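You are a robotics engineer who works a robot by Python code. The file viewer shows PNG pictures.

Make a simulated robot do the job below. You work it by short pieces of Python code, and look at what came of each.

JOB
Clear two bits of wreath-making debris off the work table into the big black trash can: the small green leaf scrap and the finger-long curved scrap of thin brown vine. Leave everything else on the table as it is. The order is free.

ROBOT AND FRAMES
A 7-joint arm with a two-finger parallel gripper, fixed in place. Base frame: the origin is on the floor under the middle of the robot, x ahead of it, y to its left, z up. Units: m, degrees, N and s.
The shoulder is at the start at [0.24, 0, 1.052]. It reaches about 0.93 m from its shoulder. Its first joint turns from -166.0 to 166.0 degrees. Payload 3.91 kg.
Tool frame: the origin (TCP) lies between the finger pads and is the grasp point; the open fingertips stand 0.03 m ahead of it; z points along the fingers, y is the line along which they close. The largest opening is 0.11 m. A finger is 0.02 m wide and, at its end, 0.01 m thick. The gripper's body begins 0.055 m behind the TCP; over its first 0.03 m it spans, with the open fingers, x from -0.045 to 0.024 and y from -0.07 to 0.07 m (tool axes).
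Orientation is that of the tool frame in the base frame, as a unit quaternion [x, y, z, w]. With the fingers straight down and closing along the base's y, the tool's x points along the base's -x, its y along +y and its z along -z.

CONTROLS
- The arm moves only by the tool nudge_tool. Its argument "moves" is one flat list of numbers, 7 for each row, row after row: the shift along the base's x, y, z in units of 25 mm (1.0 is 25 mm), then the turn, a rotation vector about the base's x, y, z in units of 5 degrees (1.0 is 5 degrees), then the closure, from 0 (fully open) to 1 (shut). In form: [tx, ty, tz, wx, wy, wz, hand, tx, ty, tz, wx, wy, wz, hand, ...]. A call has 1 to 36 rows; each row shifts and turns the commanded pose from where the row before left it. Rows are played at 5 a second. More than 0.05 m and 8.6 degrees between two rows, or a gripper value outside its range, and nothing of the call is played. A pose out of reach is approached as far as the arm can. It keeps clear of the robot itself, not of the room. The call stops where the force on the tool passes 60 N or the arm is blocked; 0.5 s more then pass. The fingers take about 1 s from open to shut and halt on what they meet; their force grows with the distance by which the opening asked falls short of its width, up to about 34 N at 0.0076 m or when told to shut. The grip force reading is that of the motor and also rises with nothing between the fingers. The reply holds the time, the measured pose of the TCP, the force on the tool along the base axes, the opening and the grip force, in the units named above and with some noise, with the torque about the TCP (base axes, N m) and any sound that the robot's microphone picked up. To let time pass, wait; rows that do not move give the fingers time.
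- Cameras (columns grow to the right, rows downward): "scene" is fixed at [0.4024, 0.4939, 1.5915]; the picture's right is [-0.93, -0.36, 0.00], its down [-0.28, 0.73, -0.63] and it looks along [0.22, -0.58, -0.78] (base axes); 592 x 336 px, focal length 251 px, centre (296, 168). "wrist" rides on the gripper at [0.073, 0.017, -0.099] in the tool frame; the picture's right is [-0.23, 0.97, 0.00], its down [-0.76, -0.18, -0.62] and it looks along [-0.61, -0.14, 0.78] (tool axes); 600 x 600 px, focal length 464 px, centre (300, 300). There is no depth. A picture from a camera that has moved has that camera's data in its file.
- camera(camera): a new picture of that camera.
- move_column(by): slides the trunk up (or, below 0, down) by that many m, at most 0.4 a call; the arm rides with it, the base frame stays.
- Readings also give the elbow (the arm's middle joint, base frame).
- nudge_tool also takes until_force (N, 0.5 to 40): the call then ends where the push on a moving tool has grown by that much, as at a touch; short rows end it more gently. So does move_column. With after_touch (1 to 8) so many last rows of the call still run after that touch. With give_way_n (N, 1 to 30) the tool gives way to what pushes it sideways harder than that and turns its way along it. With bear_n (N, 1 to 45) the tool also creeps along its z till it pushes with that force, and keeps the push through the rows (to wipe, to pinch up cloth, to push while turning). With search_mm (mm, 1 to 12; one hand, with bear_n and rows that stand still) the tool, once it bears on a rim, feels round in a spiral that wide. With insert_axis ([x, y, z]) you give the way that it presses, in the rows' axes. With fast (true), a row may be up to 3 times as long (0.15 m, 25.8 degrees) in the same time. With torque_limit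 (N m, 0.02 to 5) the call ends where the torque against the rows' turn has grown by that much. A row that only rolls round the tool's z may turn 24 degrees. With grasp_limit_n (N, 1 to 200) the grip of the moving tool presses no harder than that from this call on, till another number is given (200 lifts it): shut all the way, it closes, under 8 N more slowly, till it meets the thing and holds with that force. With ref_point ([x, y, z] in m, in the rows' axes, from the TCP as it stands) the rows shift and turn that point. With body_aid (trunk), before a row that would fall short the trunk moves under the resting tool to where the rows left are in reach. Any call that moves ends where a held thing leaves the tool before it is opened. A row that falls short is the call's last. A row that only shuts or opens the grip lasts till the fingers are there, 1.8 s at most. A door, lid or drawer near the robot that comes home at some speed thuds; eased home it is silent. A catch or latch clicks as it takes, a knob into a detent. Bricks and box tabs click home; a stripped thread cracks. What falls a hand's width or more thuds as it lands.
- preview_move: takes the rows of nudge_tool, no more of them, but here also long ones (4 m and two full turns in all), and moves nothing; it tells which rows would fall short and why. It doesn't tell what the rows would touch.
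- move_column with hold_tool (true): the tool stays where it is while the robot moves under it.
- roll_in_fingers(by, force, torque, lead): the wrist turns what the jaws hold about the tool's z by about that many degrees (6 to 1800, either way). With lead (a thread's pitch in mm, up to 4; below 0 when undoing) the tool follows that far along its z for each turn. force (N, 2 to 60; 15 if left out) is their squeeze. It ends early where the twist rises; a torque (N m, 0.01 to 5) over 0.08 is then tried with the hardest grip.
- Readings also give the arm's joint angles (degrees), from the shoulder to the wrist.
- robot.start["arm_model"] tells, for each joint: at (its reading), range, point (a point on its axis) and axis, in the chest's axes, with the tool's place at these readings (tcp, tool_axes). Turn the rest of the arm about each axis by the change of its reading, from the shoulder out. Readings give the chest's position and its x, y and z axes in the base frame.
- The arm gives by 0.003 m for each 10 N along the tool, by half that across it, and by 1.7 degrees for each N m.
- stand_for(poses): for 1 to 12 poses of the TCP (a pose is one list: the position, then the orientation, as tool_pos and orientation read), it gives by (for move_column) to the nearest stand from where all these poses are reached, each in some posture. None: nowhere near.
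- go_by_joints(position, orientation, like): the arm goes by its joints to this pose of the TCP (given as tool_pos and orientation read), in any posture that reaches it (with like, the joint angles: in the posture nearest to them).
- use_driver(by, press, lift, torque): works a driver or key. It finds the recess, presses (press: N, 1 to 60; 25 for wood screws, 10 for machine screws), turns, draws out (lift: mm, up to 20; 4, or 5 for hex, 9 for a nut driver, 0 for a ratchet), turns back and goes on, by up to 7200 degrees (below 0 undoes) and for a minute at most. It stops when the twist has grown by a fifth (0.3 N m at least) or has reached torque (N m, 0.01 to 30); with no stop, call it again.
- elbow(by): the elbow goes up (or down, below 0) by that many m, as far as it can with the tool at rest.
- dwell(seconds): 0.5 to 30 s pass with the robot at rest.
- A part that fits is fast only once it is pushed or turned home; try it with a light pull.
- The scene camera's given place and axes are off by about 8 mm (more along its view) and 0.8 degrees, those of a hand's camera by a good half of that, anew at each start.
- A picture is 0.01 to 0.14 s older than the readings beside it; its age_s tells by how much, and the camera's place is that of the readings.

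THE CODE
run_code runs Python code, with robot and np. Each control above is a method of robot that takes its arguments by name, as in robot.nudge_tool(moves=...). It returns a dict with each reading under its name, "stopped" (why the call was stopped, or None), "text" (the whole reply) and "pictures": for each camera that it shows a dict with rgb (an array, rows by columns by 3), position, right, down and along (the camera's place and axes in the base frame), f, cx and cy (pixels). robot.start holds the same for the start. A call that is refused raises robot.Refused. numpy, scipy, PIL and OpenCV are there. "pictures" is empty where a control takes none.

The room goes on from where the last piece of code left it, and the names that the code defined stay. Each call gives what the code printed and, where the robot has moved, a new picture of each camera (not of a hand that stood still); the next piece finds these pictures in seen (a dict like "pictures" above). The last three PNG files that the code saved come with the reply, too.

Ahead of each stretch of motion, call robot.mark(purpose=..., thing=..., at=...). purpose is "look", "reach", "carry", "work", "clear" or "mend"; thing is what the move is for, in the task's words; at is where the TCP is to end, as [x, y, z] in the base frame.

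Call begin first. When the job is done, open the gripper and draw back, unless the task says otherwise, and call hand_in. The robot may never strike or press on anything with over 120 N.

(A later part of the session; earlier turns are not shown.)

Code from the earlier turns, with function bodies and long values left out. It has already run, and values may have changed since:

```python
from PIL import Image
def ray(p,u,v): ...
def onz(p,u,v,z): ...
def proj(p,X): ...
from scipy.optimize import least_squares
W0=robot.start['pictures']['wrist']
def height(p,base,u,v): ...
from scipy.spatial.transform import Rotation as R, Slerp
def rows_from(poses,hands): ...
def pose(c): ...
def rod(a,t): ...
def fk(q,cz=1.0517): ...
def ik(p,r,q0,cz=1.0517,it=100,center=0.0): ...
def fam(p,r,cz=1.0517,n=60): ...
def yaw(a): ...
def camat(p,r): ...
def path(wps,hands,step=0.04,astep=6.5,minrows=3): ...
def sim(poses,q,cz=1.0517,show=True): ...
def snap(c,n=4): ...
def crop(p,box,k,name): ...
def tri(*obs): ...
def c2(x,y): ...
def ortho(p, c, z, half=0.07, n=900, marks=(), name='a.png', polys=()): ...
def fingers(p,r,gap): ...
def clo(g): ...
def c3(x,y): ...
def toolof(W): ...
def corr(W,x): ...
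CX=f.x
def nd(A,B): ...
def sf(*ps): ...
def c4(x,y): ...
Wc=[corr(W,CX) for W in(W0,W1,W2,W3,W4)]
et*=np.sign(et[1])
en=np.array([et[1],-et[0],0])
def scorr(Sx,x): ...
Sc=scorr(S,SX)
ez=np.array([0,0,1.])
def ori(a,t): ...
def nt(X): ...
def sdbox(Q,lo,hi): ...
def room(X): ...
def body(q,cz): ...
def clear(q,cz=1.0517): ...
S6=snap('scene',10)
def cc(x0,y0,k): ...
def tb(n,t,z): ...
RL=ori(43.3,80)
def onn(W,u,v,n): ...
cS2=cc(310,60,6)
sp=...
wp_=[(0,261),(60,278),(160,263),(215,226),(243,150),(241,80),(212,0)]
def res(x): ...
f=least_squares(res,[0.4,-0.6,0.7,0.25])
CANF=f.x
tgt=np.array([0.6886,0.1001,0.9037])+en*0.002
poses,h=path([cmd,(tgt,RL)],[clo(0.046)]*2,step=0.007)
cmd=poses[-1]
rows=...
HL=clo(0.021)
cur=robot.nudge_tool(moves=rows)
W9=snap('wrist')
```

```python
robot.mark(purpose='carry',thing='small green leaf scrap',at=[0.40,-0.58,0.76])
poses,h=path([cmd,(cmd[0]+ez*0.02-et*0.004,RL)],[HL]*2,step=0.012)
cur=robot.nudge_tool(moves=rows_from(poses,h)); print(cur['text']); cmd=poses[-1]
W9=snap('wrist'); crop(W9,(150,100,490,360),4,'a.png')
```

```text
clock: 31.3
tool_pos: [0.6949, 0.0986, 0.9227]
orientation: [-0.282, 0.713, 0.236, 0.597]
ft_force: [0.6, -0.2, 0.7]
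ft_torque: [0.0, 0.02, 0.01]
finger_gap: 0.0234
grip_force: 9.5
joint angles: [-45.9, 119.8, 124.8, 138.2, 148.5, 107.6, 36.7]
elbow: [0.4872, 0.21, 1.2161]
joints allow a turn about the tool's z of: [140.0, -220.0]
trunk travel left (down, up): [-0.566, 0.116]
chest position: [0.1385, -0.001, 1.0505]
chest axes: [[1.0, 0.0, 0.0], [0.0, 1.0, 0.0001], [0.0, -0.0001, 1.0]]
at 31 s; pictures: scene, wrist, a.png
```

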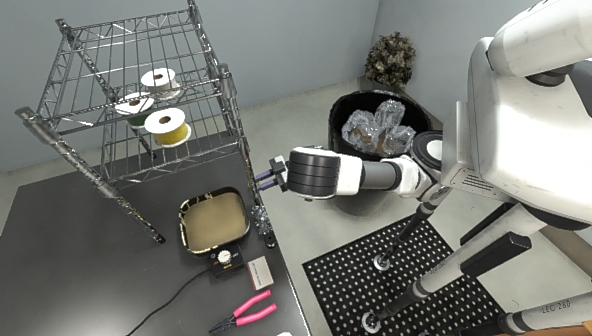

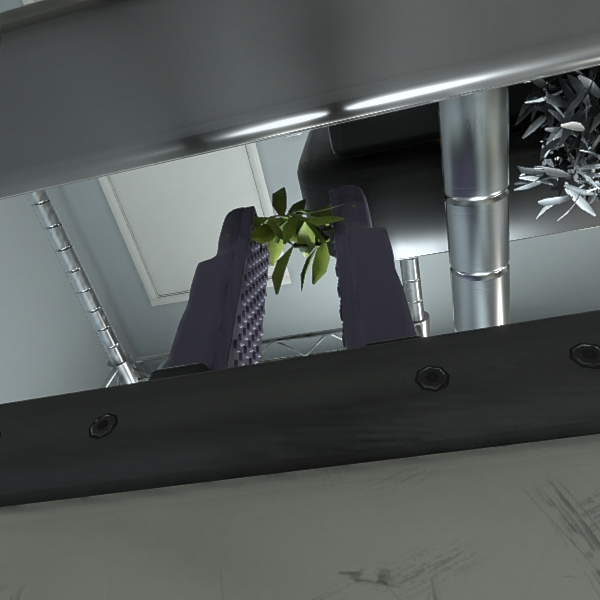

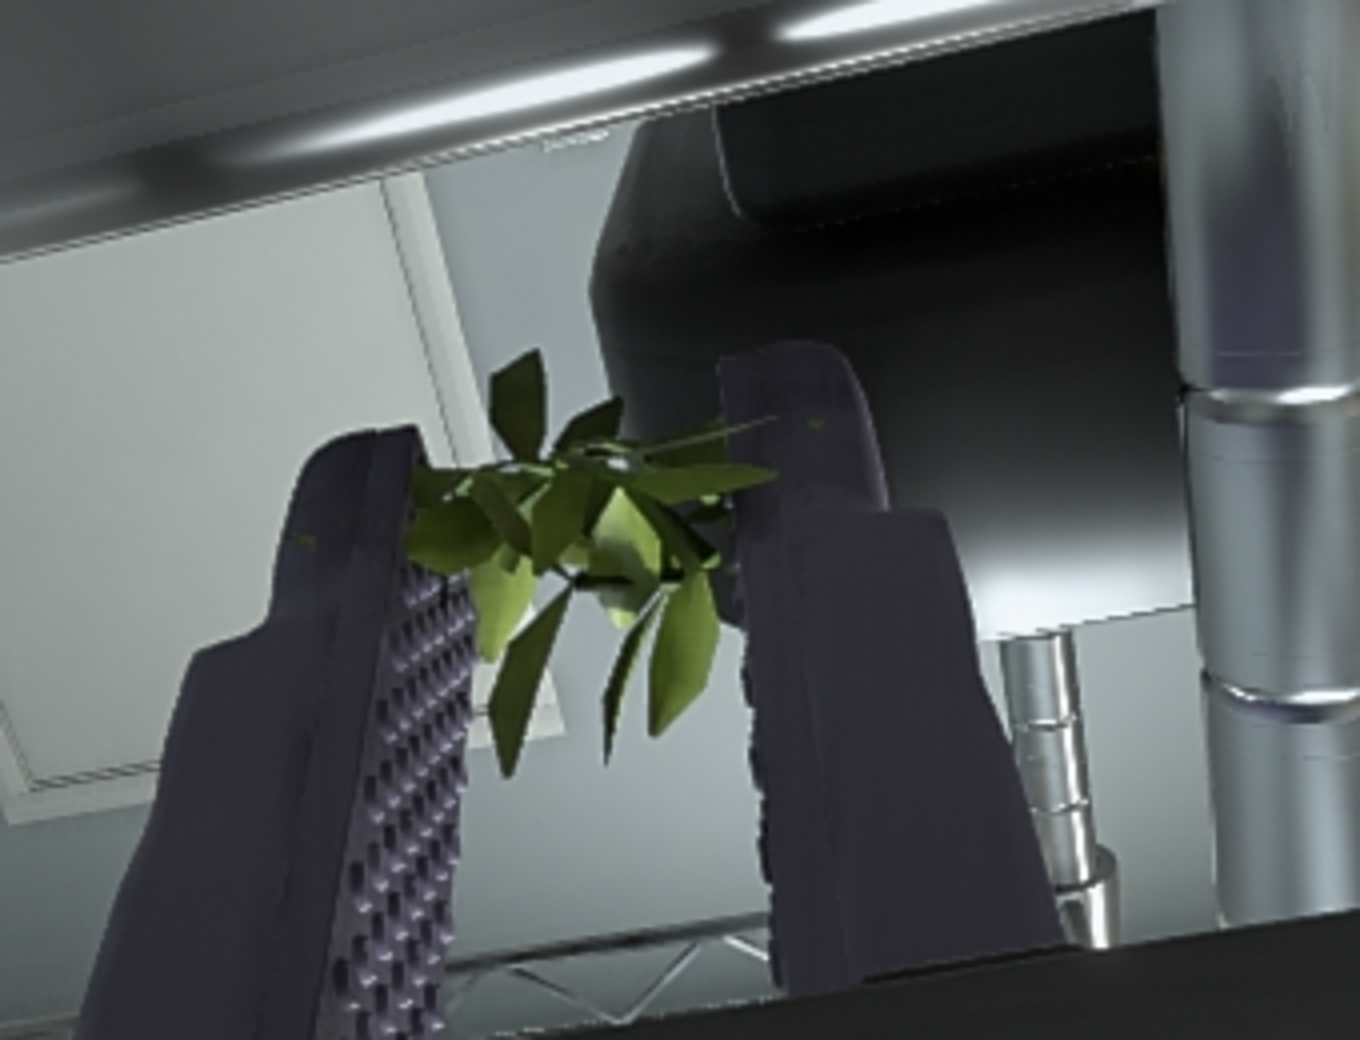

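```python
CAN=CANF[:2]
wps=[cmd,(np.array([0.668,0.058,0.935]),ori(40,68)),(np.array([0.625,-0.04,0.95]),ori(28,45)),(np.array([0.555,-0.22,0.95]),ori(5,18)),(np.array([0.47,-0.42,0.92]),ori(-22,3)),(np.array([0.40,-0.57,0.86]),ori(-40,0))]
poses,h=path(wps,[HL]*6,step=0.04,astep=7)
qs=sim(poses,cur['joint angles'],show=False)
for (p,r),q in zip(poses[1:],qs):
    q2=q.copy();q2[1]-=25;q2,_=ik(p,r,q2)
    print(p.round(3),q.round(0),fk(q)[0][3].round(2),clear(q),q2[1].round(0),min(clear(q2).values()))
rows=rows_from(poses,h)
print(robot.preview_move(moves=rows+[0,0,-5,0,0,0,HL])['text'])
```

```text
[0.688 0.091 0.926] [-47. 120. 123. 140. 146. 107.  37.] [0.48 0.21 1.22] {'table': 0.078, 'cab': 0.234, 'post': 0.066, 'shelf': 0.095, 'can': 0.291} 114.0 0.066
[0.679 0.077 0.93 ] [-48. 121. 118. 142. 142. 104.  38.] [0.48 0.21 1.23] {'table': 0.096, 'cab': 0.251, 'post': 0.076, 'shelf': 0.103, 'can': 0.28} 114.0 0.076
[0.666 0.054 0.936] [-50. 123. 111. 144. 134. 100.  41.] [0.46 0.22 1.24] {'table': 0.122, 'cab': 0.276, 'post': 0.091, 'shelf': 0.114, 'can': 0.266} 114.0 0.091
[0.654 0.031 0.941] [-52. 124. 105. 146. 128.  96.  44.] [0.46 0.22 1.24] {'table': 0.145, 'cab': 0.299, 'post': 0.105, 'shelf': 0.124, 'can': 0.263} 114.0 0.105
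[0.643 0.006 0.945] [-53. 124.  99. 146. 121.  93.  48.] [0.45 0.22 1.25] {'table': 0.168, 'cab': 0.321, 'post': 0.119, 'shelf': 0.13, 'can': 0.277} 113.0 0.118
[ 0.632 -0.021  0.948] [-53. 123.  93. 146. 114.  90.  51.] [0.45 0.22 1.25] {'table': 0.185, 'cab': 0.341, 'post': 0.135, 'shelf': 0.132, 'can': 0.276} 112.0 0.117
[ 0.621 -0.051  0.951] [-51. 122.  89. 145. 108.  88.  55.] [0.46 0.22 1.24] {'table': 0.199, 'cab': 0.363, 'post': 0.133, 'shelf': 0.128, 'can': 0.263} 111.0 0.11
[ 0.608 -0.083  0.952] [-48. 121.  86. 144. 102.  87.  58.] [0.47 0.21 1.24] {'table': 0.215, 'cab': 0.373, 'post': 0.125, 'shelf': 0.12, 'can': 0.256} 110.0 0.099
[ 0.595 -0.118  0.953] [-44. 120.  85. 142.  96.  86.  62.] [0.49 0.19 1.23] {'table': 0.233, 'cab': 0.368, 'post': 0.107, 'shelf': 0.102, 'can': 0.249} 109.0 0.08
[ 0.581 -0.153  0.952] [-39. 119.  84. 139.  91.  85.  64.] [0.51 0.17 1.23] {'table': 0.251, 'cab': 0.363, 'post': 0.086, 'shelf': 0.081, 'can': 0.26} 108.0 0.056
[ 0.567 -0.19   0.951] [-34. 117.  83. 136.  87.  84.  67.] [0.53 0.15 1.22] {'table': 0.272, 'cab': 0.359, 'post': 0.067, 'shelf': 0.062, 'can': 0.269} 106.0 0.037
[ 0.552 -0.226  0.95 ] [-28. 115.  84. 133.  84.  83.  69.] [0.54 0.12 1.21] {'table': 0.268, 'cab': 0.359, 'post': 0.055, 'shelf': 0.05, 'can': 0.275} 105.0 0.028
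[ 0.538 -0.263  0.947] [-21. 115.  85. 129.  82.  83.  72.] [0.56 0.09 1.2 ] {'table': 0.27, 'cab': 0.37, 'post': 0.059, 'shelf': 0.054, 'can': 0.273} 105.0 0.038
[ 0.523 -0.299  0.944] [-15. 114.  86. 125.  80.  83.  74.] [0.57 0.05 1.2 ] {'table': 0.271, 'cab': 0.382, 'post': 0.075, 'shelf': 0.071, 'can': 0.271} 104.0 0.057
[ 0.508 -0.334  0.939] [ -8. 112.  88. 121.  79.  83.  77.] [0.58 0.01 1.19] {'table': 0.272, 'cab': 0.396, 'post': 0.096, 'shelf': 0.09, 'can': 0.268} 103.0 0.079
[ 0.493 -0.369  0.933] [ -2. 110.  89. 116.  78.  83.  81.] [ 0.58 -0.02  1.18] {'table': 0.273, 'cab': 0.409, 'post': 0.124, 'shelf': 0.112, 'can': 0.263} 101.0 0.104
[ 0.477 -0.404  0.924] [  4. 108.  91. 111.  77.  83.  85.] [ 0.58 -0.06  1.16] {'table': 0.275, 'cab': 0.423, 'post': 0.156, 'shelf': 0.137, 'can': 0.257} 100.0 0.13
[ 0.462 -0.438  0.914] [ 10. 106.  92. 106.  78.  83.  89.] [ 0.57 -0.1   1.15] {'table': 0.283, 'cab': 0.438, 'post': 0.191, 'shelf': 0.165, 'can': 0.248} 98.0 0.159
[ 0.446 -0.471  0.902] [ 16. 105.  94. 101.  78.  83.  92.] [ 0.57 -0.13  1.14] {'table': 0.296, 'cab': 0.452, 'post': 0.227, 'shelf': 0.196, 'can': 0.236} 97.0 0.191
[ 0.431 -0.504  0.889] [ 22. 103.  96.  95.  79.  83.  96.] [ 0.55 -0.17  1.13] {'table': 0.311, 'cab': 0.464, 'post': 0.262, 'shelf': 0.228, 'can': 0.223} 96.0 0.223
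[ 0.416 -0.537  0.875] [ 28. 101.  97.  89.  80.  83. 100.] [ 0.54 -0.2   1.11] {'table': 0.331, 'cab': 0.474, 'post': 0.292, 'shelf': 0.263, 'can': 0.209} 95.0 0.209
[ 0.405 -0.559  0.865] [ 32.  99.  98.  84.  80.  83. 104.] [ 0.52 -0.22  1.1 ] {'table': 0.345, 'cab': 0.479, 'post': 0.312, 'shelf': 0.287, 'can': 0.2} 94.0 0.2
[ 0.4  -0.57  0.86] [ 34.  98.  98.  81.  80.  83. 106.] [ 0.52 -0.23  1.1 ] {'table': 0.354, 'cab': 0.482, 'post': 0.32, 'shelf': 0.3, 'can': 0.195} 93.0 0.195
every row is in reach
at 31 s; pictures: scene, wrist
```

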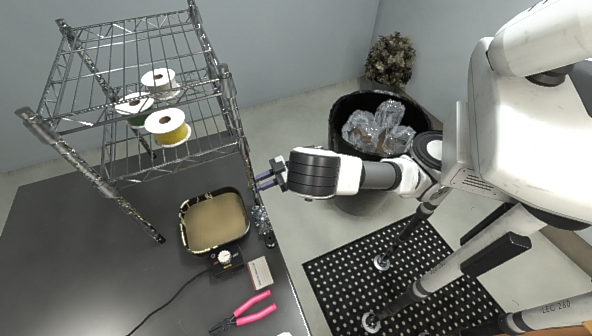

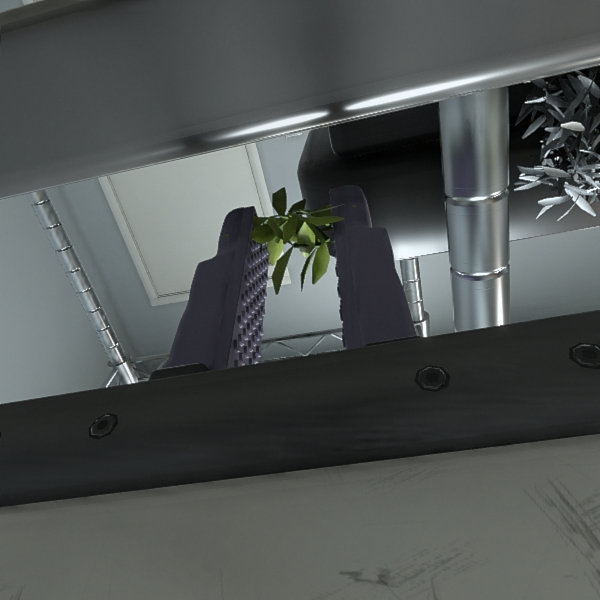

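```python
cur=robot.nudge_tool(moves=rows); print(cur['text']); cmd=poses[-1]
W10=snap('wrist'); S10=snap('scene',6); crop(W10,(0,0,600,400),2,'a.png')
Image.fromarray((nd(S10,S6)*8).clip(0,255).astype('uint8')).resize((592*2,336*2),Image.NEAREST).save('b.png')
```

```text
clock: 36.4
tool_pos: [0.4002, -0.5687, 0.8616]
orientation: [0.342, 0.94, -0.001, -0.003]
ft_force: [0.5, 0.5, 0.1]
ft_torque: [-0.02, 0.01, 0.01]
finger_gap: 0.0234
grip_force: 9.6
joint angles: [33.3, 95.0, 93.6, 81.8, 84.2, 87.0, 105.2]
elbow: [0.522, -0.2294, 1.0787]
joints allow a turn about the tool's z of: [60.0, -280.0]
trunk travel left (down, up): [-0.566, 0.116]
chest position: [0.1385, -0.001, 1.0508]
chest axes: [[1.0, -0.0001, 0.0], [0.0001, 1.0, -0.0001], [0.0, 0.0001, 1.0]]
at 36 s; pictures: scene, wrist, a.png, b.png
```

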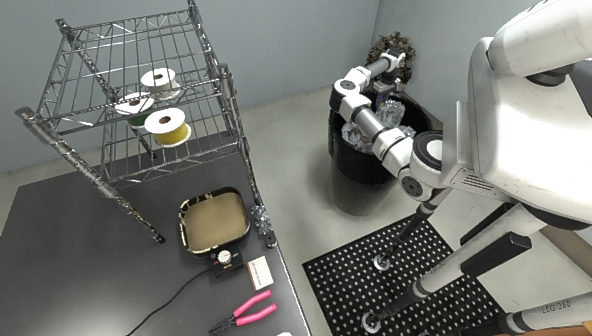

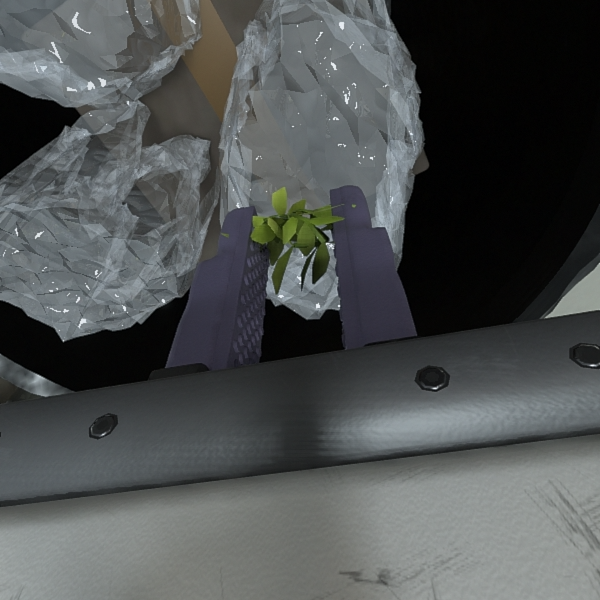

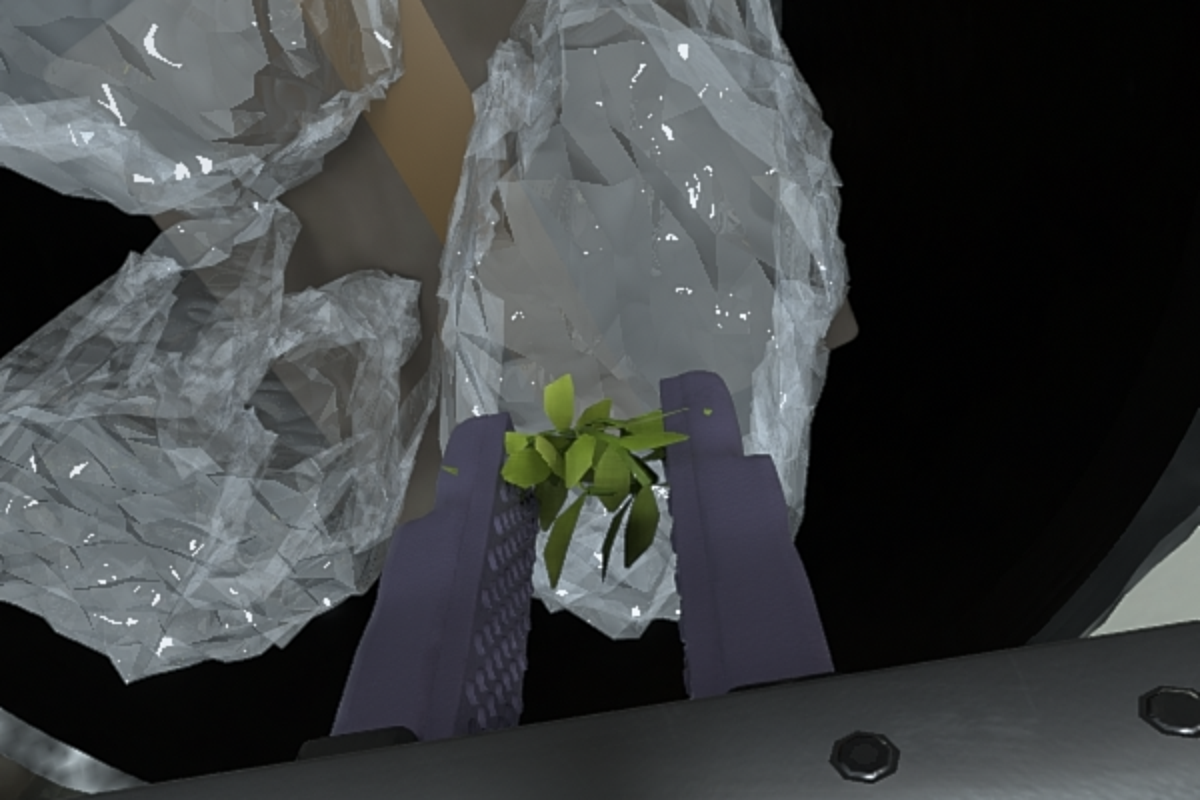

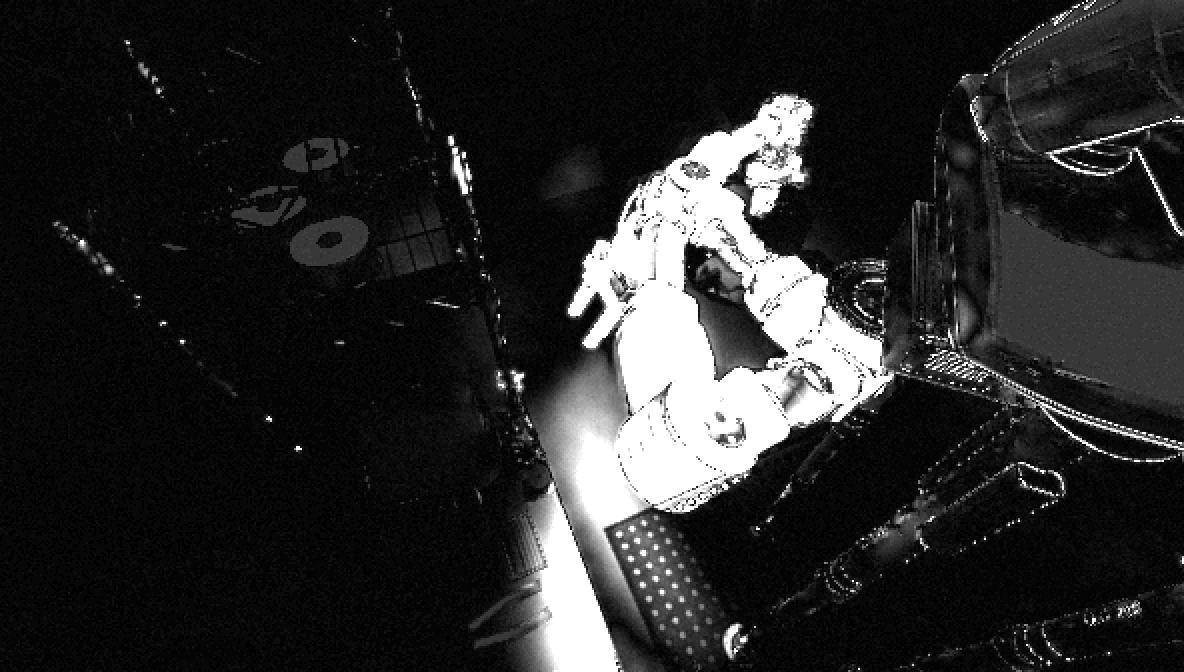

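```python
W10c=corr(W10,CX)
print('box corner',tri((Wc[0],667/4,691/4),(W10c,857/2,338/2)))
print('bag2 tip',tri((Wc[0],213/4,310/4),(W10c,420/2,282/2)))
print('bag1 far tip',tri((Wc[0],385/4,832/4),(W10c,800/2,530/2)),tri((Wc[0],275/4,823/4),(W10c,625/2,638/2)),tri((Wc[0],185/4,795/4),(W10c,625/2,638/2)))
print('bag1 mid',tri((Wc[0],390/4,490/4),(W10c,640/2,270/2)))
print('rim',[np.linalg.norm(onz(W10c,u,v,CANF[2])[:2]-CAN) for u,v in((547,317),(599,263),(0,354),(70,391))])
ortho(Wc[0],CAN,0.58,half=0.3,name='a.png'); ortho(W10c,CAN,0.58,half=0.3,name='b.png')
```

```text
box corner (array([ 0.5629, -0.5759,  0.5222]), [0.0007, 0.0007])
bag2 tip (array([ 0.3755, -0.6755,  0.5419]), [0.0, 0.0])
bag1 far tip (array([ 0.5144, -0.6082,  0.7151]), [0.0088, 0.0088]) (array([ 0.5645, -0.7568,  0.5714]), [0.0092, 0.0092]) (array([ 0.4963, -0.6816,  0.7043]), [0.0021, 0.0021])
bag1 mid (array([ 0.4228, -0.5772,  0.6748]), [0.0007, 0.0007])
rim [np.float64(0.2818226893654917), np.float64(0.287795517431667), np.float64(0.256153197532352), np.float64(0.25577715671415635)]
at 36 s; pictures: a.png, b.png
```

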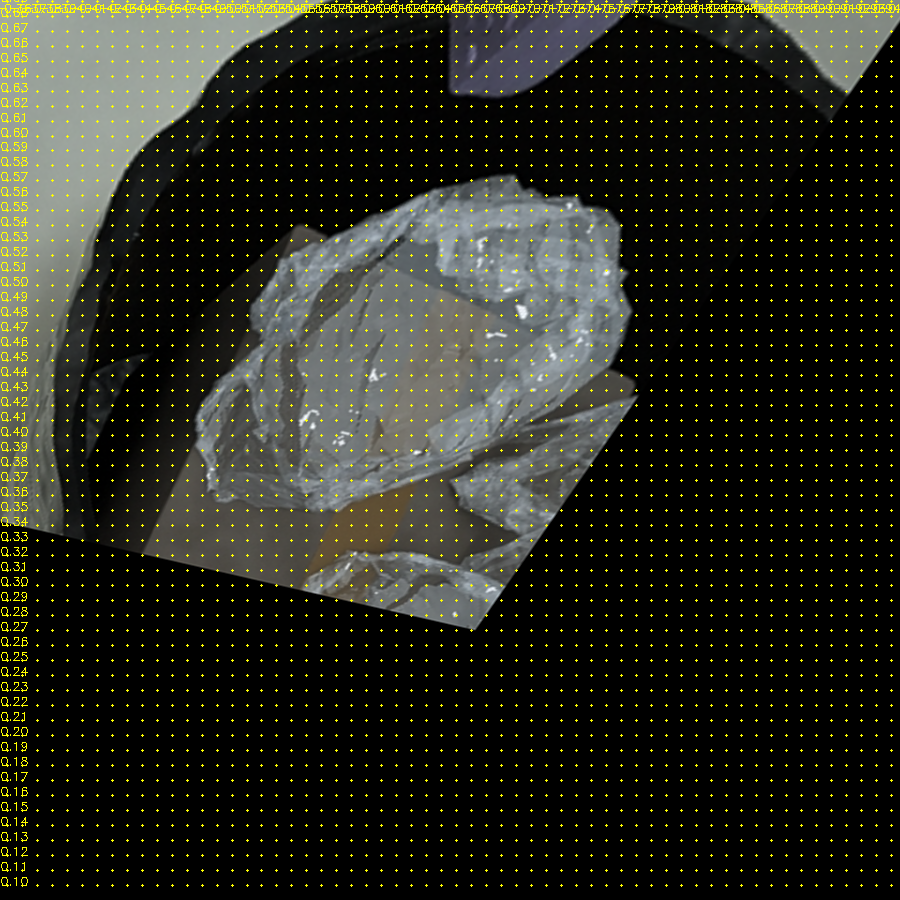

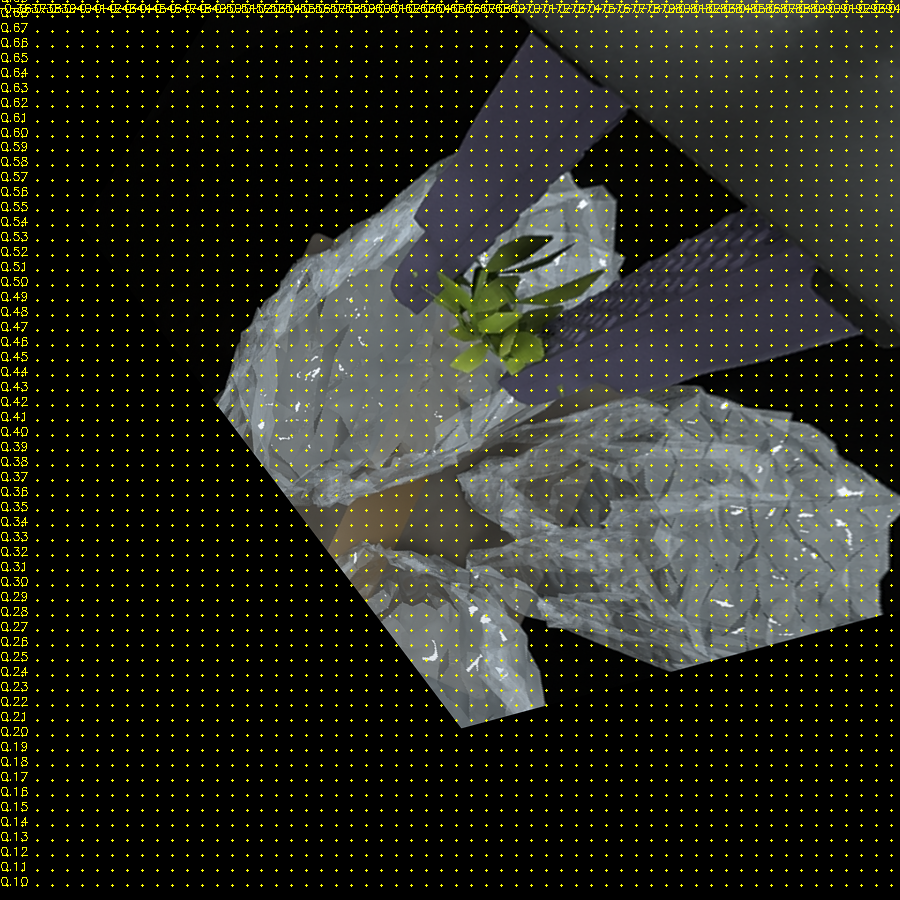

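```python
drop=np.array([0.345,-0.612,0.70])
poses,h=path([cmd,(np.array([0.362,-0.602,0.79]),yaw(-42)),(drop,yaw(-42))],[HL]*3,step=0.035)
rows=rows_from(poses,h)
pv=robot.preview_move(moves=rows)['text'];print(pv)
if pv.startswith('every'):
    robot.mark(purpose='carry',thing='small green leaf scrap',at=[float(x) for x in drop])
    cur=robot.nudge_tool(moves=rows); print(cur['text']); cmd=poses[-1]
    if cur['stopped'] is None:
        crop(cur['pictures']['wrist'],(0,0,600,400),2,'a.png')
        robot.mark(purpose='clear',thing='small green leaf scrap',at=[float(x) for x in drop])
        cur=robot.nudge_tool(moves=[0,0,0,0,0,0,clo(0.055)]*2); print(cur['text'])
        W11=snap('wrist'); crop(W11,(0,0,600,400),2,'b.png')
```

```text
every row is in reach
clock: 38.4
tool_pos: [0.3453, -0.61, 0.699]
orientation: [0.361, 0.932, -0.002, -0.001]
ft_force: [0.3, -0.2, 0.4]
ft_torque: [-0.02, 0.01, -0.05]
finger_gap: 0.0234
grip_force: 9.3
joint angles: [46.0, 82.2, 102.4, 67.9, 92.7, 75.4, 107.2]
elbow: [0.4603, -0.2815, 0.995]
joints allow a turn about the tool's z of: [60.0, -280.0]
trunk travel left (down, up): [-0.566, 0.116]
chest position: [0.1385, -0.001, 1.0508]
chest axes: [[1.0, 0.0, 0.0], [0.0, 1.0, 0.0001], [0.0, -0.0001, 1.0]]
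Traceback (most recent call last):
  File "code36", line 10, in <module>
    crop(cur['pictures']['wrist'],(0,0,600,400),2,'a.png')
         ~~~~~~~~~~~~~~~^^^^^^^^^
KeyError: 'wrist'
at 38 s; pictures: scene, wrist
```

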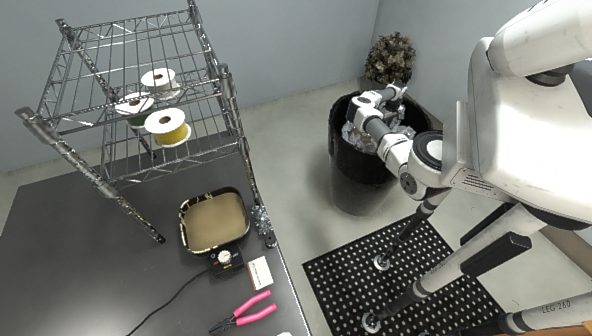

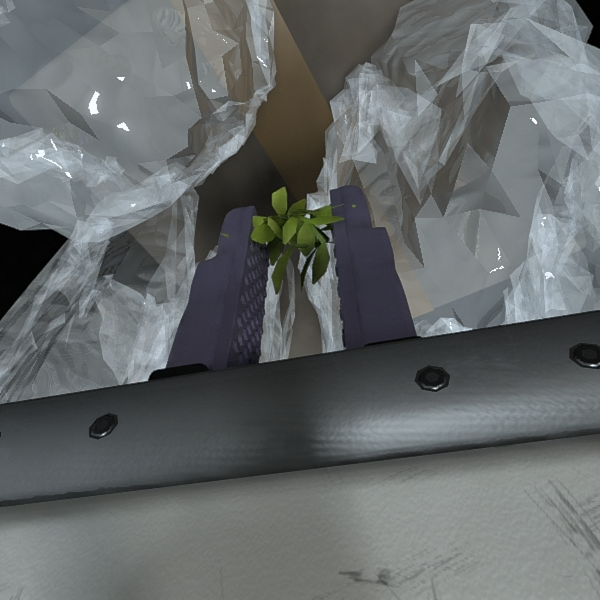

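```python
robot.mark(purpose='clear',thing='small green leaf scrap',at=[float(x) for x in drop])
cur=robot.nudge_tool(moves=[0,0,0,0,0,0,clo(0.06)]*2); print(cur['text'])
W11=snap('wrist'); crop(W11,(0,0,600,400),2,'b.png')
```

```text
clock: 39.5
tool_pos: [0.3453, -0.61, 0.6993]
orientation: [0.361, 0.932, -0.002, -0.001]
ft_force: [-0.3, -0.6, 1.1]
mean force: [-0.13, 0.06, 0.16]
ft_torque: [0.03, 0.01, -0.03]
finger_gap: 0.0595
grip_force: 0.0
joint angles: [46.0, 82.2, 102.4, 67.9, 92.7, 75.4, 107.2]
elbow: [0.4603, -0.2815, 0.995]
joints allow a turn about the tool's z of: [60.0, -280.0]
trunk travel left (down, up): [-0.566, 0.116]
chest position: [0.1385, -0.001, 1.0508]
chest axes: [[1.0, 0.0, 0.0], [0.0, 1.0, 0.0], [0.0, 0.0, 1.0]]
heard: thud
at 40 s; pictures: scene, wrist, b.png
```

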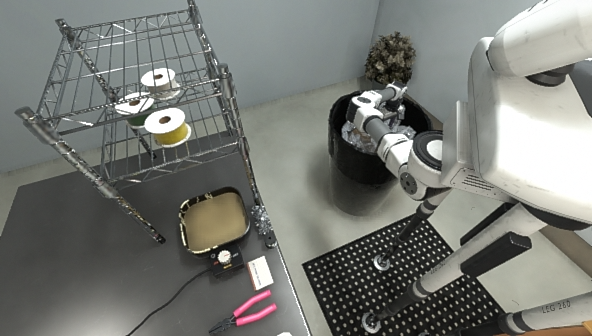

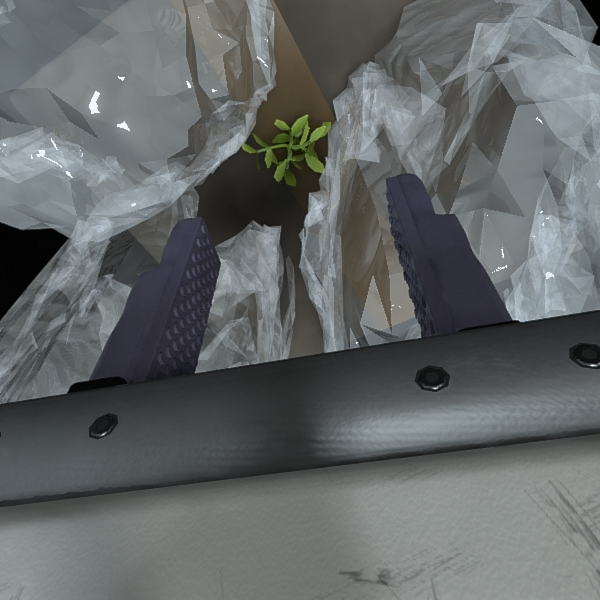

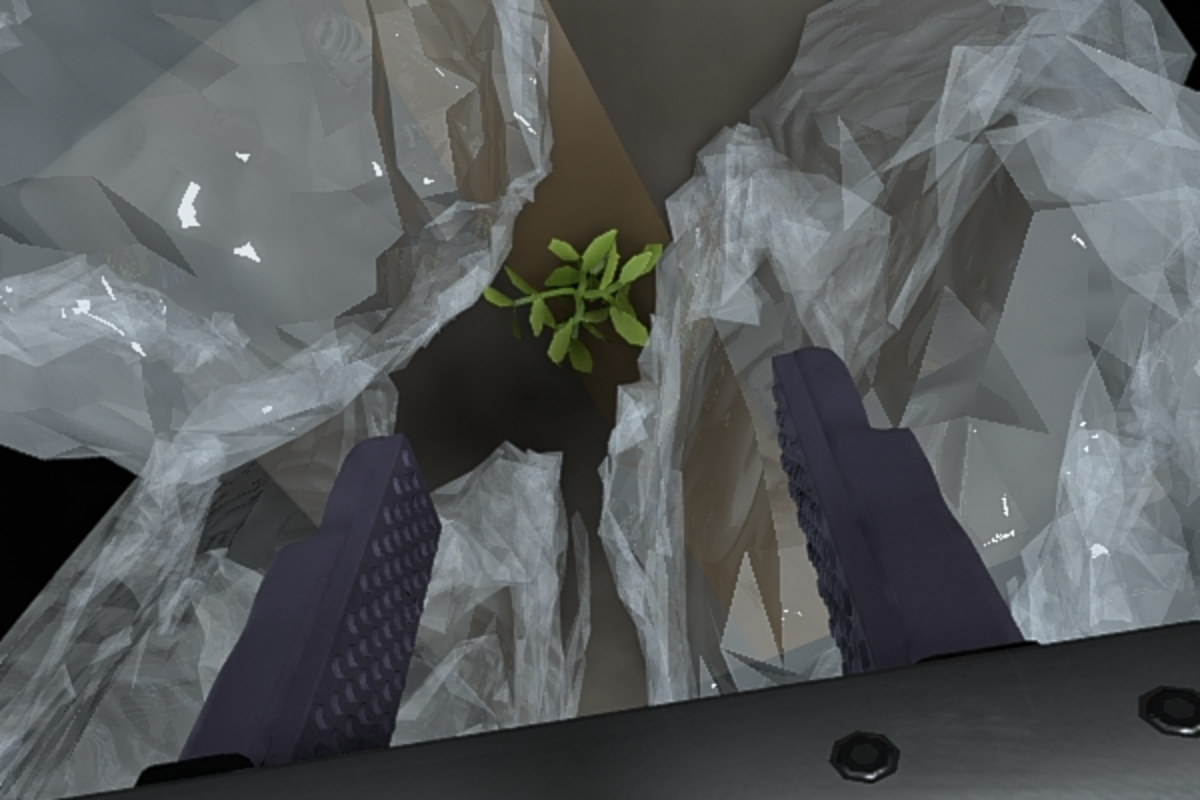

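```python
def lean(r,az,t):
    # lean the hand's back end toward azimuth az by t degrees
    a=np.radians(az); return R.from_rotvec(np.radians(t)*np.array([-np.sin(a),np.cos(a),0]))*r
import time
t0=time.time()
tip=np.array([0.222,0.275,0.002])
for t in(0,12,25):
    out=[]
    for a in range(0,360,30):
        r=lean(yaw(a),45,t); out.append((a,sf((tip-r.apply([0,0,.03]),r))[4:]))
    print(t,out,time.time()-t0)
for cz in(0.72,0.6):
    print(cz)
    for q in fam([0.222,0.275,0.032],yaw(135),cz,50):
        if q[5]>0: print(q.round(0),fk(q,cz)[0][3].round(2),clear(q,cz))
```

```text
0 [(0, 'None'), (30, 'None'), (60, 'None'), (90, 'None'), (120, 'None'), (150, 'None'), (180, 'None'), (210, 'None'), (240, 'None'), (270, 'None'), (300, 'None'), (330, 'None')] 0.7954874038696289
12 [(0, 'None'), (30, 'None'), (60, 'None'), (90, 'None'), (120, 'None'), (150, 'None'), (180, 'None'), (210, 'None'), (240, 'None'), (270, 'None'), (300, 'None'), (330, 'None')] 1.4517669677734375
25 [(0, 'None'), (30, 'None'), (60, 'None'), (90, 'None'), (120, 'None'), (150, 'None'), (180, 'None'), (210, 'None'), (240, 'None'), (270, 'None'), (300, 'None'), (330, 'None')] 2.20377779006958
0.72
[  20.   25. -140.   91. -163.   72.  163.] [ 0.37 -0.02  0.38] {'table': 0.351, 'cab': 0.266, 'post': 0.411, 'shelf': 0.523, 'can': 0.289}
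[ -27.   50. -140.   91. -143.   54. -160.] [0.46 0.14 0.47] {'table': 0.289, 'cab': 0.191, 'post': 0.366, 'shelf': 0.522, 'can': 0.328}
[ -25.   49. -140.   91. -143.   55. -162.] [0.46 0.13 0.47] {'table': 0.293, 'cab': 0.197, 'post': 0.369, 'shelf': 0.523, 'can': 0.328}
[  15.   27. -139.   91. -161.   71.  166.] [ 0.38 -0.01  0.39] {'table': 0.351, 'cab': 0.266, 'post': 0.411, 'shelf': 0.523, 'can': 0.298}
[ 126.  -66.   26.   91. -136.   36. -130.] [0.41 0.27 0.54] {'table': 0.222, 'cab': 0.139, 'post': 0.35, 'shelf': 0.511, 'can': 0.328}
[ 126.  -66.   26.   91. -136.   36. -130.] [0.41 0.27 0.54] {'table': 0.222, 'cab': 0.139, 'post': 0.35, 'shelf': 0.511, 'can': 0.328}
[ 126.  -66.   26.   91. -136.   36. -131.] [0.41 0.26 0.54] {'table': 0.223, 'cab': 0.139, 'post': 0.35, 'shelf': 0.511, 'can': 0.328}
[ 127.  -65.   27.   91. -136.   37. -132.] [0.42 0.26 0.54] {'table': 0.225, 'cab': 0.139, 'post': 0.349, 'shelf': 0.511, 'can': 0.328}
[-160.  -25.   40.   91. -163.   72.  163.] [ 0.37 -0.02  0.38] {'table': 0.351, 'cab': 0.266, 'post': 0.411, 'shelf': 0.523, 'can': 0.289}
[-163.  -26.   41.   91. -162.   71.  165.] [ 0.38 -0.02  0.38] {'table': 0.351, 'cab': 0.266, 'post': 0.411, 'shelf': 0.523, 'can': 0.293}
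[-159.   51.  141.   91.  142.   53.   76.] [0.   0.11 0.47] {'table': 0.351, 'cab': 0.266, 'post': 0.411, 'shelf': 0.523, 'can': 0.328}
[-147.   59.  146.   91.  138.   45.   64.] [0.01 0.18 0.51] {'table': 0.351, 'cab': 0.266, 'post': 0.411, 'shelf': 0.523, 'can': 0.328}
[-147.   59.  146.   91.  138.   45.   64.] [0.01 0.18 0.51] {'table': 0.351, 'cab': 0.266, 'post': 0.411, 'shelf': 0.523, 'can': 0.328}
[-146.   60.  147.   91.  137.   44.   62.] [0.01 0.18 0.51] {'table': 0.351, 'cab': 0.266, 'post': 0.411, 'shelf': 0.523, 'can': 0.328}
[-145.   60.  147.   91.  137.   44.   62.] [0.01 0.18 0.51] {'table': 0.351, 'cab': 0.266, 'post': 0.411, 'shelf': 0.523, 'can': 0.328}
0.6
[ -45.   78. -147.  113. -134.   47. -133.] [0.47 0.26 0.5 ] {'table': 0.26, 'cab': 0.101, 'post': 0.373, 'shelf': 0.568, 'can': 0.328}
[ -44.   78. -147.  113. -134.   48. -133.] [0.47 0.26 0.5 ] {'table': 0.262, 'cab': 0.101, 'post': 0.374, 'shelf': 0.569, 'can': 0.328}
[  30.   27. -143.  113. -164.   91.  161.] [ 0.37 -0.05  0.27] {'table': 0.394, 'cab': 0.266, 'post': 0.465, 'shelf': 0.609, 'can': 0.258}
[  25.   29. -141.  113. -162.   90.  164.] [ 0.39 -0.04  0.27] {'table': 0.394, 'cab': 0.266, 'post': 0.465, 'shelf': 0.609, 'can': 0.266}
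[  25.   29. -141.  113. -162.   90.  164.] [ 0.39 -0.04  0.27] {'table': 0.394, 'cab': 0.266, 'post': 0.465, 'shelf': 0.609, 'can': 0.266}
[ -18.   58. -135.  113. -141.   70. -160.] [0.51 0.12 0.39] {'table': 0.355, 'cab': 0.179, 'post': 0.429, 'shelf': 0.607, 'can': 0.328}
[ -18.   58. -135.  113. -141.   70. -161.] [0.51 0.11 0.39] {'table': 0.357, 'cab': 0.183, 'post': 0.43, 'shelf': 0.607, 'can': 0.328}
[  -6.   48. -134.  113. -147.   78. -172.] [0.49 0.05 0.34] {'table': 0.386, 'cab': 0.247, 'post': 0.456, 'shelf': 0.609, 'can': 0.328}
[  -6.   48. -134.  113. -147.   78. -172.] [0.49 0.05 0.34] {'table': 0.386, 'cab': 0.247, 'post': 0.456, 'shelf': 0.609, 'can': 0.328}
[  7. -55. -45. 113. 143.  73.  82.] [-0.03  0.06  0.37] {'table': 0.394, 'cab': 0.266, 'post': 0.465, 'shelf': 0.609, 'can': 0.328}
[ 16. -62. -43. 113. 139.  66.  73.] [-0.05  0.11  0.41] {'table': 0.394, 'cab': 0.266, 'post': 0.465, 'shelf': 0.609, 'can': 0.328}
[ 20. -66. -41. 113. 137.  62.  68.] [-0.05  0.13  0.43] {'table': 0.394, 'cab': 0.266, 'post': 0.465, 'shelf': 0.609, 'can': 0.328}
[-35. -28. -38. 113. 163.  90. 115.] [ 0.11 -0.07  0.27] {'table': 0.394, 'cab': 0.266, 'post': 0.465, 'shelf': 0.609, 'can': 0.308}
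[ 152.  -66.   41.  113. -137.   62. -151.] [0.51 0.17 0.43] {'table': 0.322, 'cab': 0.135, 'post': 0.403, 'shelf': 0.595, 'can': 0.328}
[-160.   65.  138.  113.  137.   63.   69.] [-0.05  0.13  0.43] {'table': 0.394, 'cab': 0.266, 'post': 0.465, 'shelf': 0.609, 'can': 0.328}
[-145.   77.  146.  113.  134.   50.   53.] [-0.03  0.21  0.49] {'table': 0.394, 'cab': 0.266, 'post': 0.465, 'shelf': 0.609, 'can': 0.328}
[-144.   78.  146.  113.  134.   49.   52.] [-0.03  0.22  0.49] {'table': 0.394, 'cab': 0.266, 'post': 0.465, 'shelf': 0.609, 'can': 0.328}
[-143.   78.  147.  113.  134.   48.   51.] [-0.03  0.22  0.5 ] {'table': 0.394, 'cab': 0.266, 'post': 0.465, 'shelf': 0.609, 'can': 0.328}
[-143.   78.  147.  113.  134.   47.   50.] [-0.02  0.23  0.5 ] {'table': 0.394, 'cab': 0.266, 'post': 0.465, 'shelf': 0.609, 'can': 0.328}
[-143.   78.  147.  113.  134.   47.   50.] [-0.02  0.23  0.5 ] {'table': 0.394, 'cab': 0.266, 'post': 0.465, 'shelf': 0.609, 'can': 0.328}
at 40 s; pictures: scene, wrist
```

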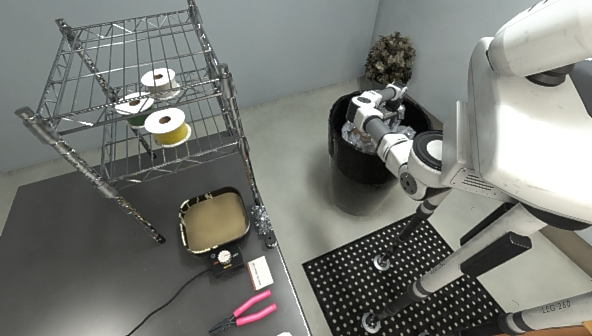

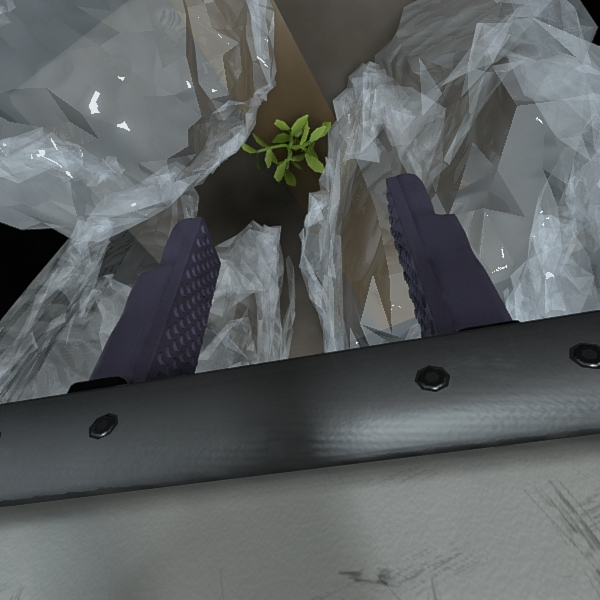

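```python
for z in(0.032,0.06):
    print('z',z)
    for x in(0.18,0.22,0.26,0.30,0.36):
        print(x,[(y,sum('None' not in sf(((x,y,z),yaw(a))) for a in range(0,360,45))) for y in(0.2,0.24,0.28,0.32,0.36)])
def pvw(*wps): 
    return robot.preview_move(moves=rows_from([cmd]+[(np.array(p),r) for p,r in wps],[0.5]*len(wps)))['text']
for a in(45,135,-135,-45):
    print(a,pvw(((0.4,-0.5,0.85),yaw(-30)),((0.5,-0.1,0.8),yaw(0)),((0.4,0.15,0.5),yaw(a/2)),((0.222,0.275,0.3),yaw(a)),((0.222,0.275,0.04),yaw(a))))
```

```text
z 0.032
0.18 [(0.2, 0), (0.24, 0), (0.28, 0), (0.32, 0), (0.36, 0)]
0.22 [(0.2, 0), (0.24, 0), (0.28, 0), (0.32, 0), (0.36, 1)]
0.26 [(0.2, 0), (0.24, 0), (0.28, 0), (0.32, 2), (0.36, 1)]
0.3 [(0.2, 0), (0.24, 0), (0.28, 3), (0.32, 2), (0.36, 2)]
0.36 [(0.2, 3), (0.24, 4), (0.28, 5), (0.32, 3), (0.36, 4)]
z 0.06
0.18 [(0.2, 0), (0.24, 0), (0.28, 0), (0.32, 0), (0.36, 1)]
0.22 [(0.2, 0), (0.24, 0), (0.28, 0), (0.32, 0), (0.36, 1)]
0.26 [(0.2, 0), (0.24, 0), (0.28, 0), (0.32, 4), (0.36, 1)]
0.3 [(0.2, 0), (0.24, 0), (0.28, 2), (0.32, 3), (0.36, 1)]
0.36 [(0.2, 3), (0.24, 4), (0.28, 5), (0.32, 5), (0.36, 5)]
45 would fall short: row 3, 4, 5 (row 3: joint 4 at its end (1 is at the shoulder); short by 0.359 m and 21.0 degrees; no clear posture reaches the last pose from here; with body_aid the robot looks for a place from which the rows are in reach)
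135 would fall short: row 3, 4, 5 (row 3: joint 4 at its end (1 is at the shoulder); short by 0.359 m and 60.0 degrees; no clear posture reaches the last pose from here; with body_aid the robot looks for a place from which the rows are in reach)
-135 would fall short: row 3, 4, 5 (row 3: joint 4 at its end (1 is at the shoulder); short by 0.359 m and 60.0 degrees; no clear posture reaches the last pose from here; with body_aid the robot looks for a place from which the rows are in reach)
-45 would fall short: row 3, 4, 5 (row 3: joint 4 at its end (1 is at the shoulder); short by 0.359 m and 21.0 degrees; no clear posture reaches the last pose from here; with body_aid the robot looks for a place from which the rows are in reach)
at 40 s; pictures: scene, wrist
```

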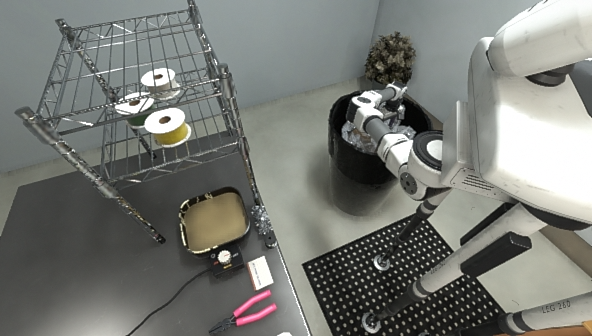

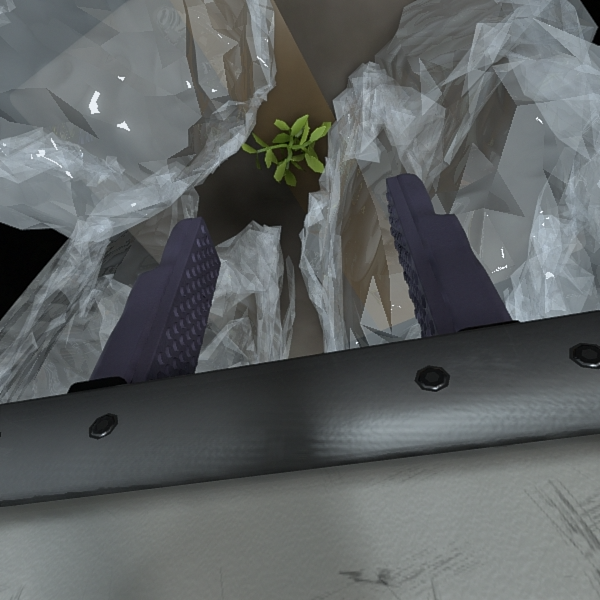

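```python
t0=time.time()
for rad in(0.39,0.37,0.35,0.33):
    tip=np.array([rad*np.cos(np.radians(51)),rad*np.sin(np.radians(51)),0.006])
    for t in(20,35,50,65,80):
        out=[]
        for az in(-10,20,50,80):
            ok=[]
            for a in range(0,360,45):
                r=lean(yaw(az+a),az,t); s_=sf((tip-r.apply([0,0,.03]),r))
                if 'None' not in s_: ok.append((a,s_[4:]))
            out.append((az,ok))
        print(rad,t,out)
print(time.time()-t0)
```

```text
0.39 20 [(-10, [(135, '-0.4'), (180, '-0.4'), (225, '-0.4')]), (20, [(90, '-0.3'), (135, '-0.4'), (180, '-0.4')]), (50, [(45, '-0.3'), (90, '-0.4'), (135, '-0.4'), (270, '-0.3'), (315, '-0.3')]), (80, [(45, '-0.3'), (90, '-0.4'), (135, '-0.4'), (225, '-0.3'), (270, '-0.3')])]
0.39 35 [(-10, [(90, '-0.3'), (135, '-0.4'), (180, '-0.4')]), (20, [(90, '-0.4'), (135, '-0.4'), (180, '-0.4')]), (50, [(90, '-0.4'), (135, '-0.4')]), (80, [(90, '-0.4'), (135, '-0.4'), (225, '-0.4')])]
0.39 50 [(-10, [(90, '-0.4'), (135, '-0.4'), (180, '-0.4')]), (20, [(90, '-0.4'), (135, '-0.4'), (180, '-0.4')]), (50, [(90, '-0.4'), (135, '-0.4'), (225, '-0.4')]), (80, [])]
0.39 65 [(-10, [(135, '-0.4')]), (20, []), (50, []), (80, [])]
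0.39 80 [(-10, []), (20, []), (50, []), (80, [])]
0.37 20 [(-10, []), (20, [(180, '-0.4')]), (50, []), (80, [(135, '-0.4')])]
0.37 35 [(-10, [(225, '-0.4')]), (20, [(180, '-0.4')]), (50, [(135, '-0.4'), (315, '-0.3')]), (80, [])]
0.37 50 [(-10, [(90, '-0.4')]), (20, []), (50, [(90, '-0.4'), (135, '-0.4'), (225, '-0.4'), (270, '-0.4')]), (80, [])]
0.37 65 [(-10, []), (20, []), (50, []), (80, [])]
0.37 80 [(-10, []), (20, []), (50, []), (80, [])]
0.35 20 [(-10, []), (20, []), (50, []), (80, [])]
0.35 35 [(-10, []), (20, []), (50, []), (80, [])]
0.35 50 [(-10, []), (20, []), (50, []), (80, [])]
0.35 65 [(-10, []), (20, []), (50, []), (80, [])]
0.35 80 [(-10, []), (20, []), (50, []), (80, [])]
0.33 20 [(-10, []), (20, []), (50, []), (80, [])]
0.33 35 [(-10, []), (20, []), (50, []), (80, [])]
0.33 50 [(-10, []), (20, []), (50, []), (80, [])]
0.33 65 [(-10, []), (20, []), (50, []), (80, [])]
0.33 80 [(-10, []), (20, []), (50, []), (80, [])]
42.89304232597351
at 40 s; pictures: scene, wrist
```

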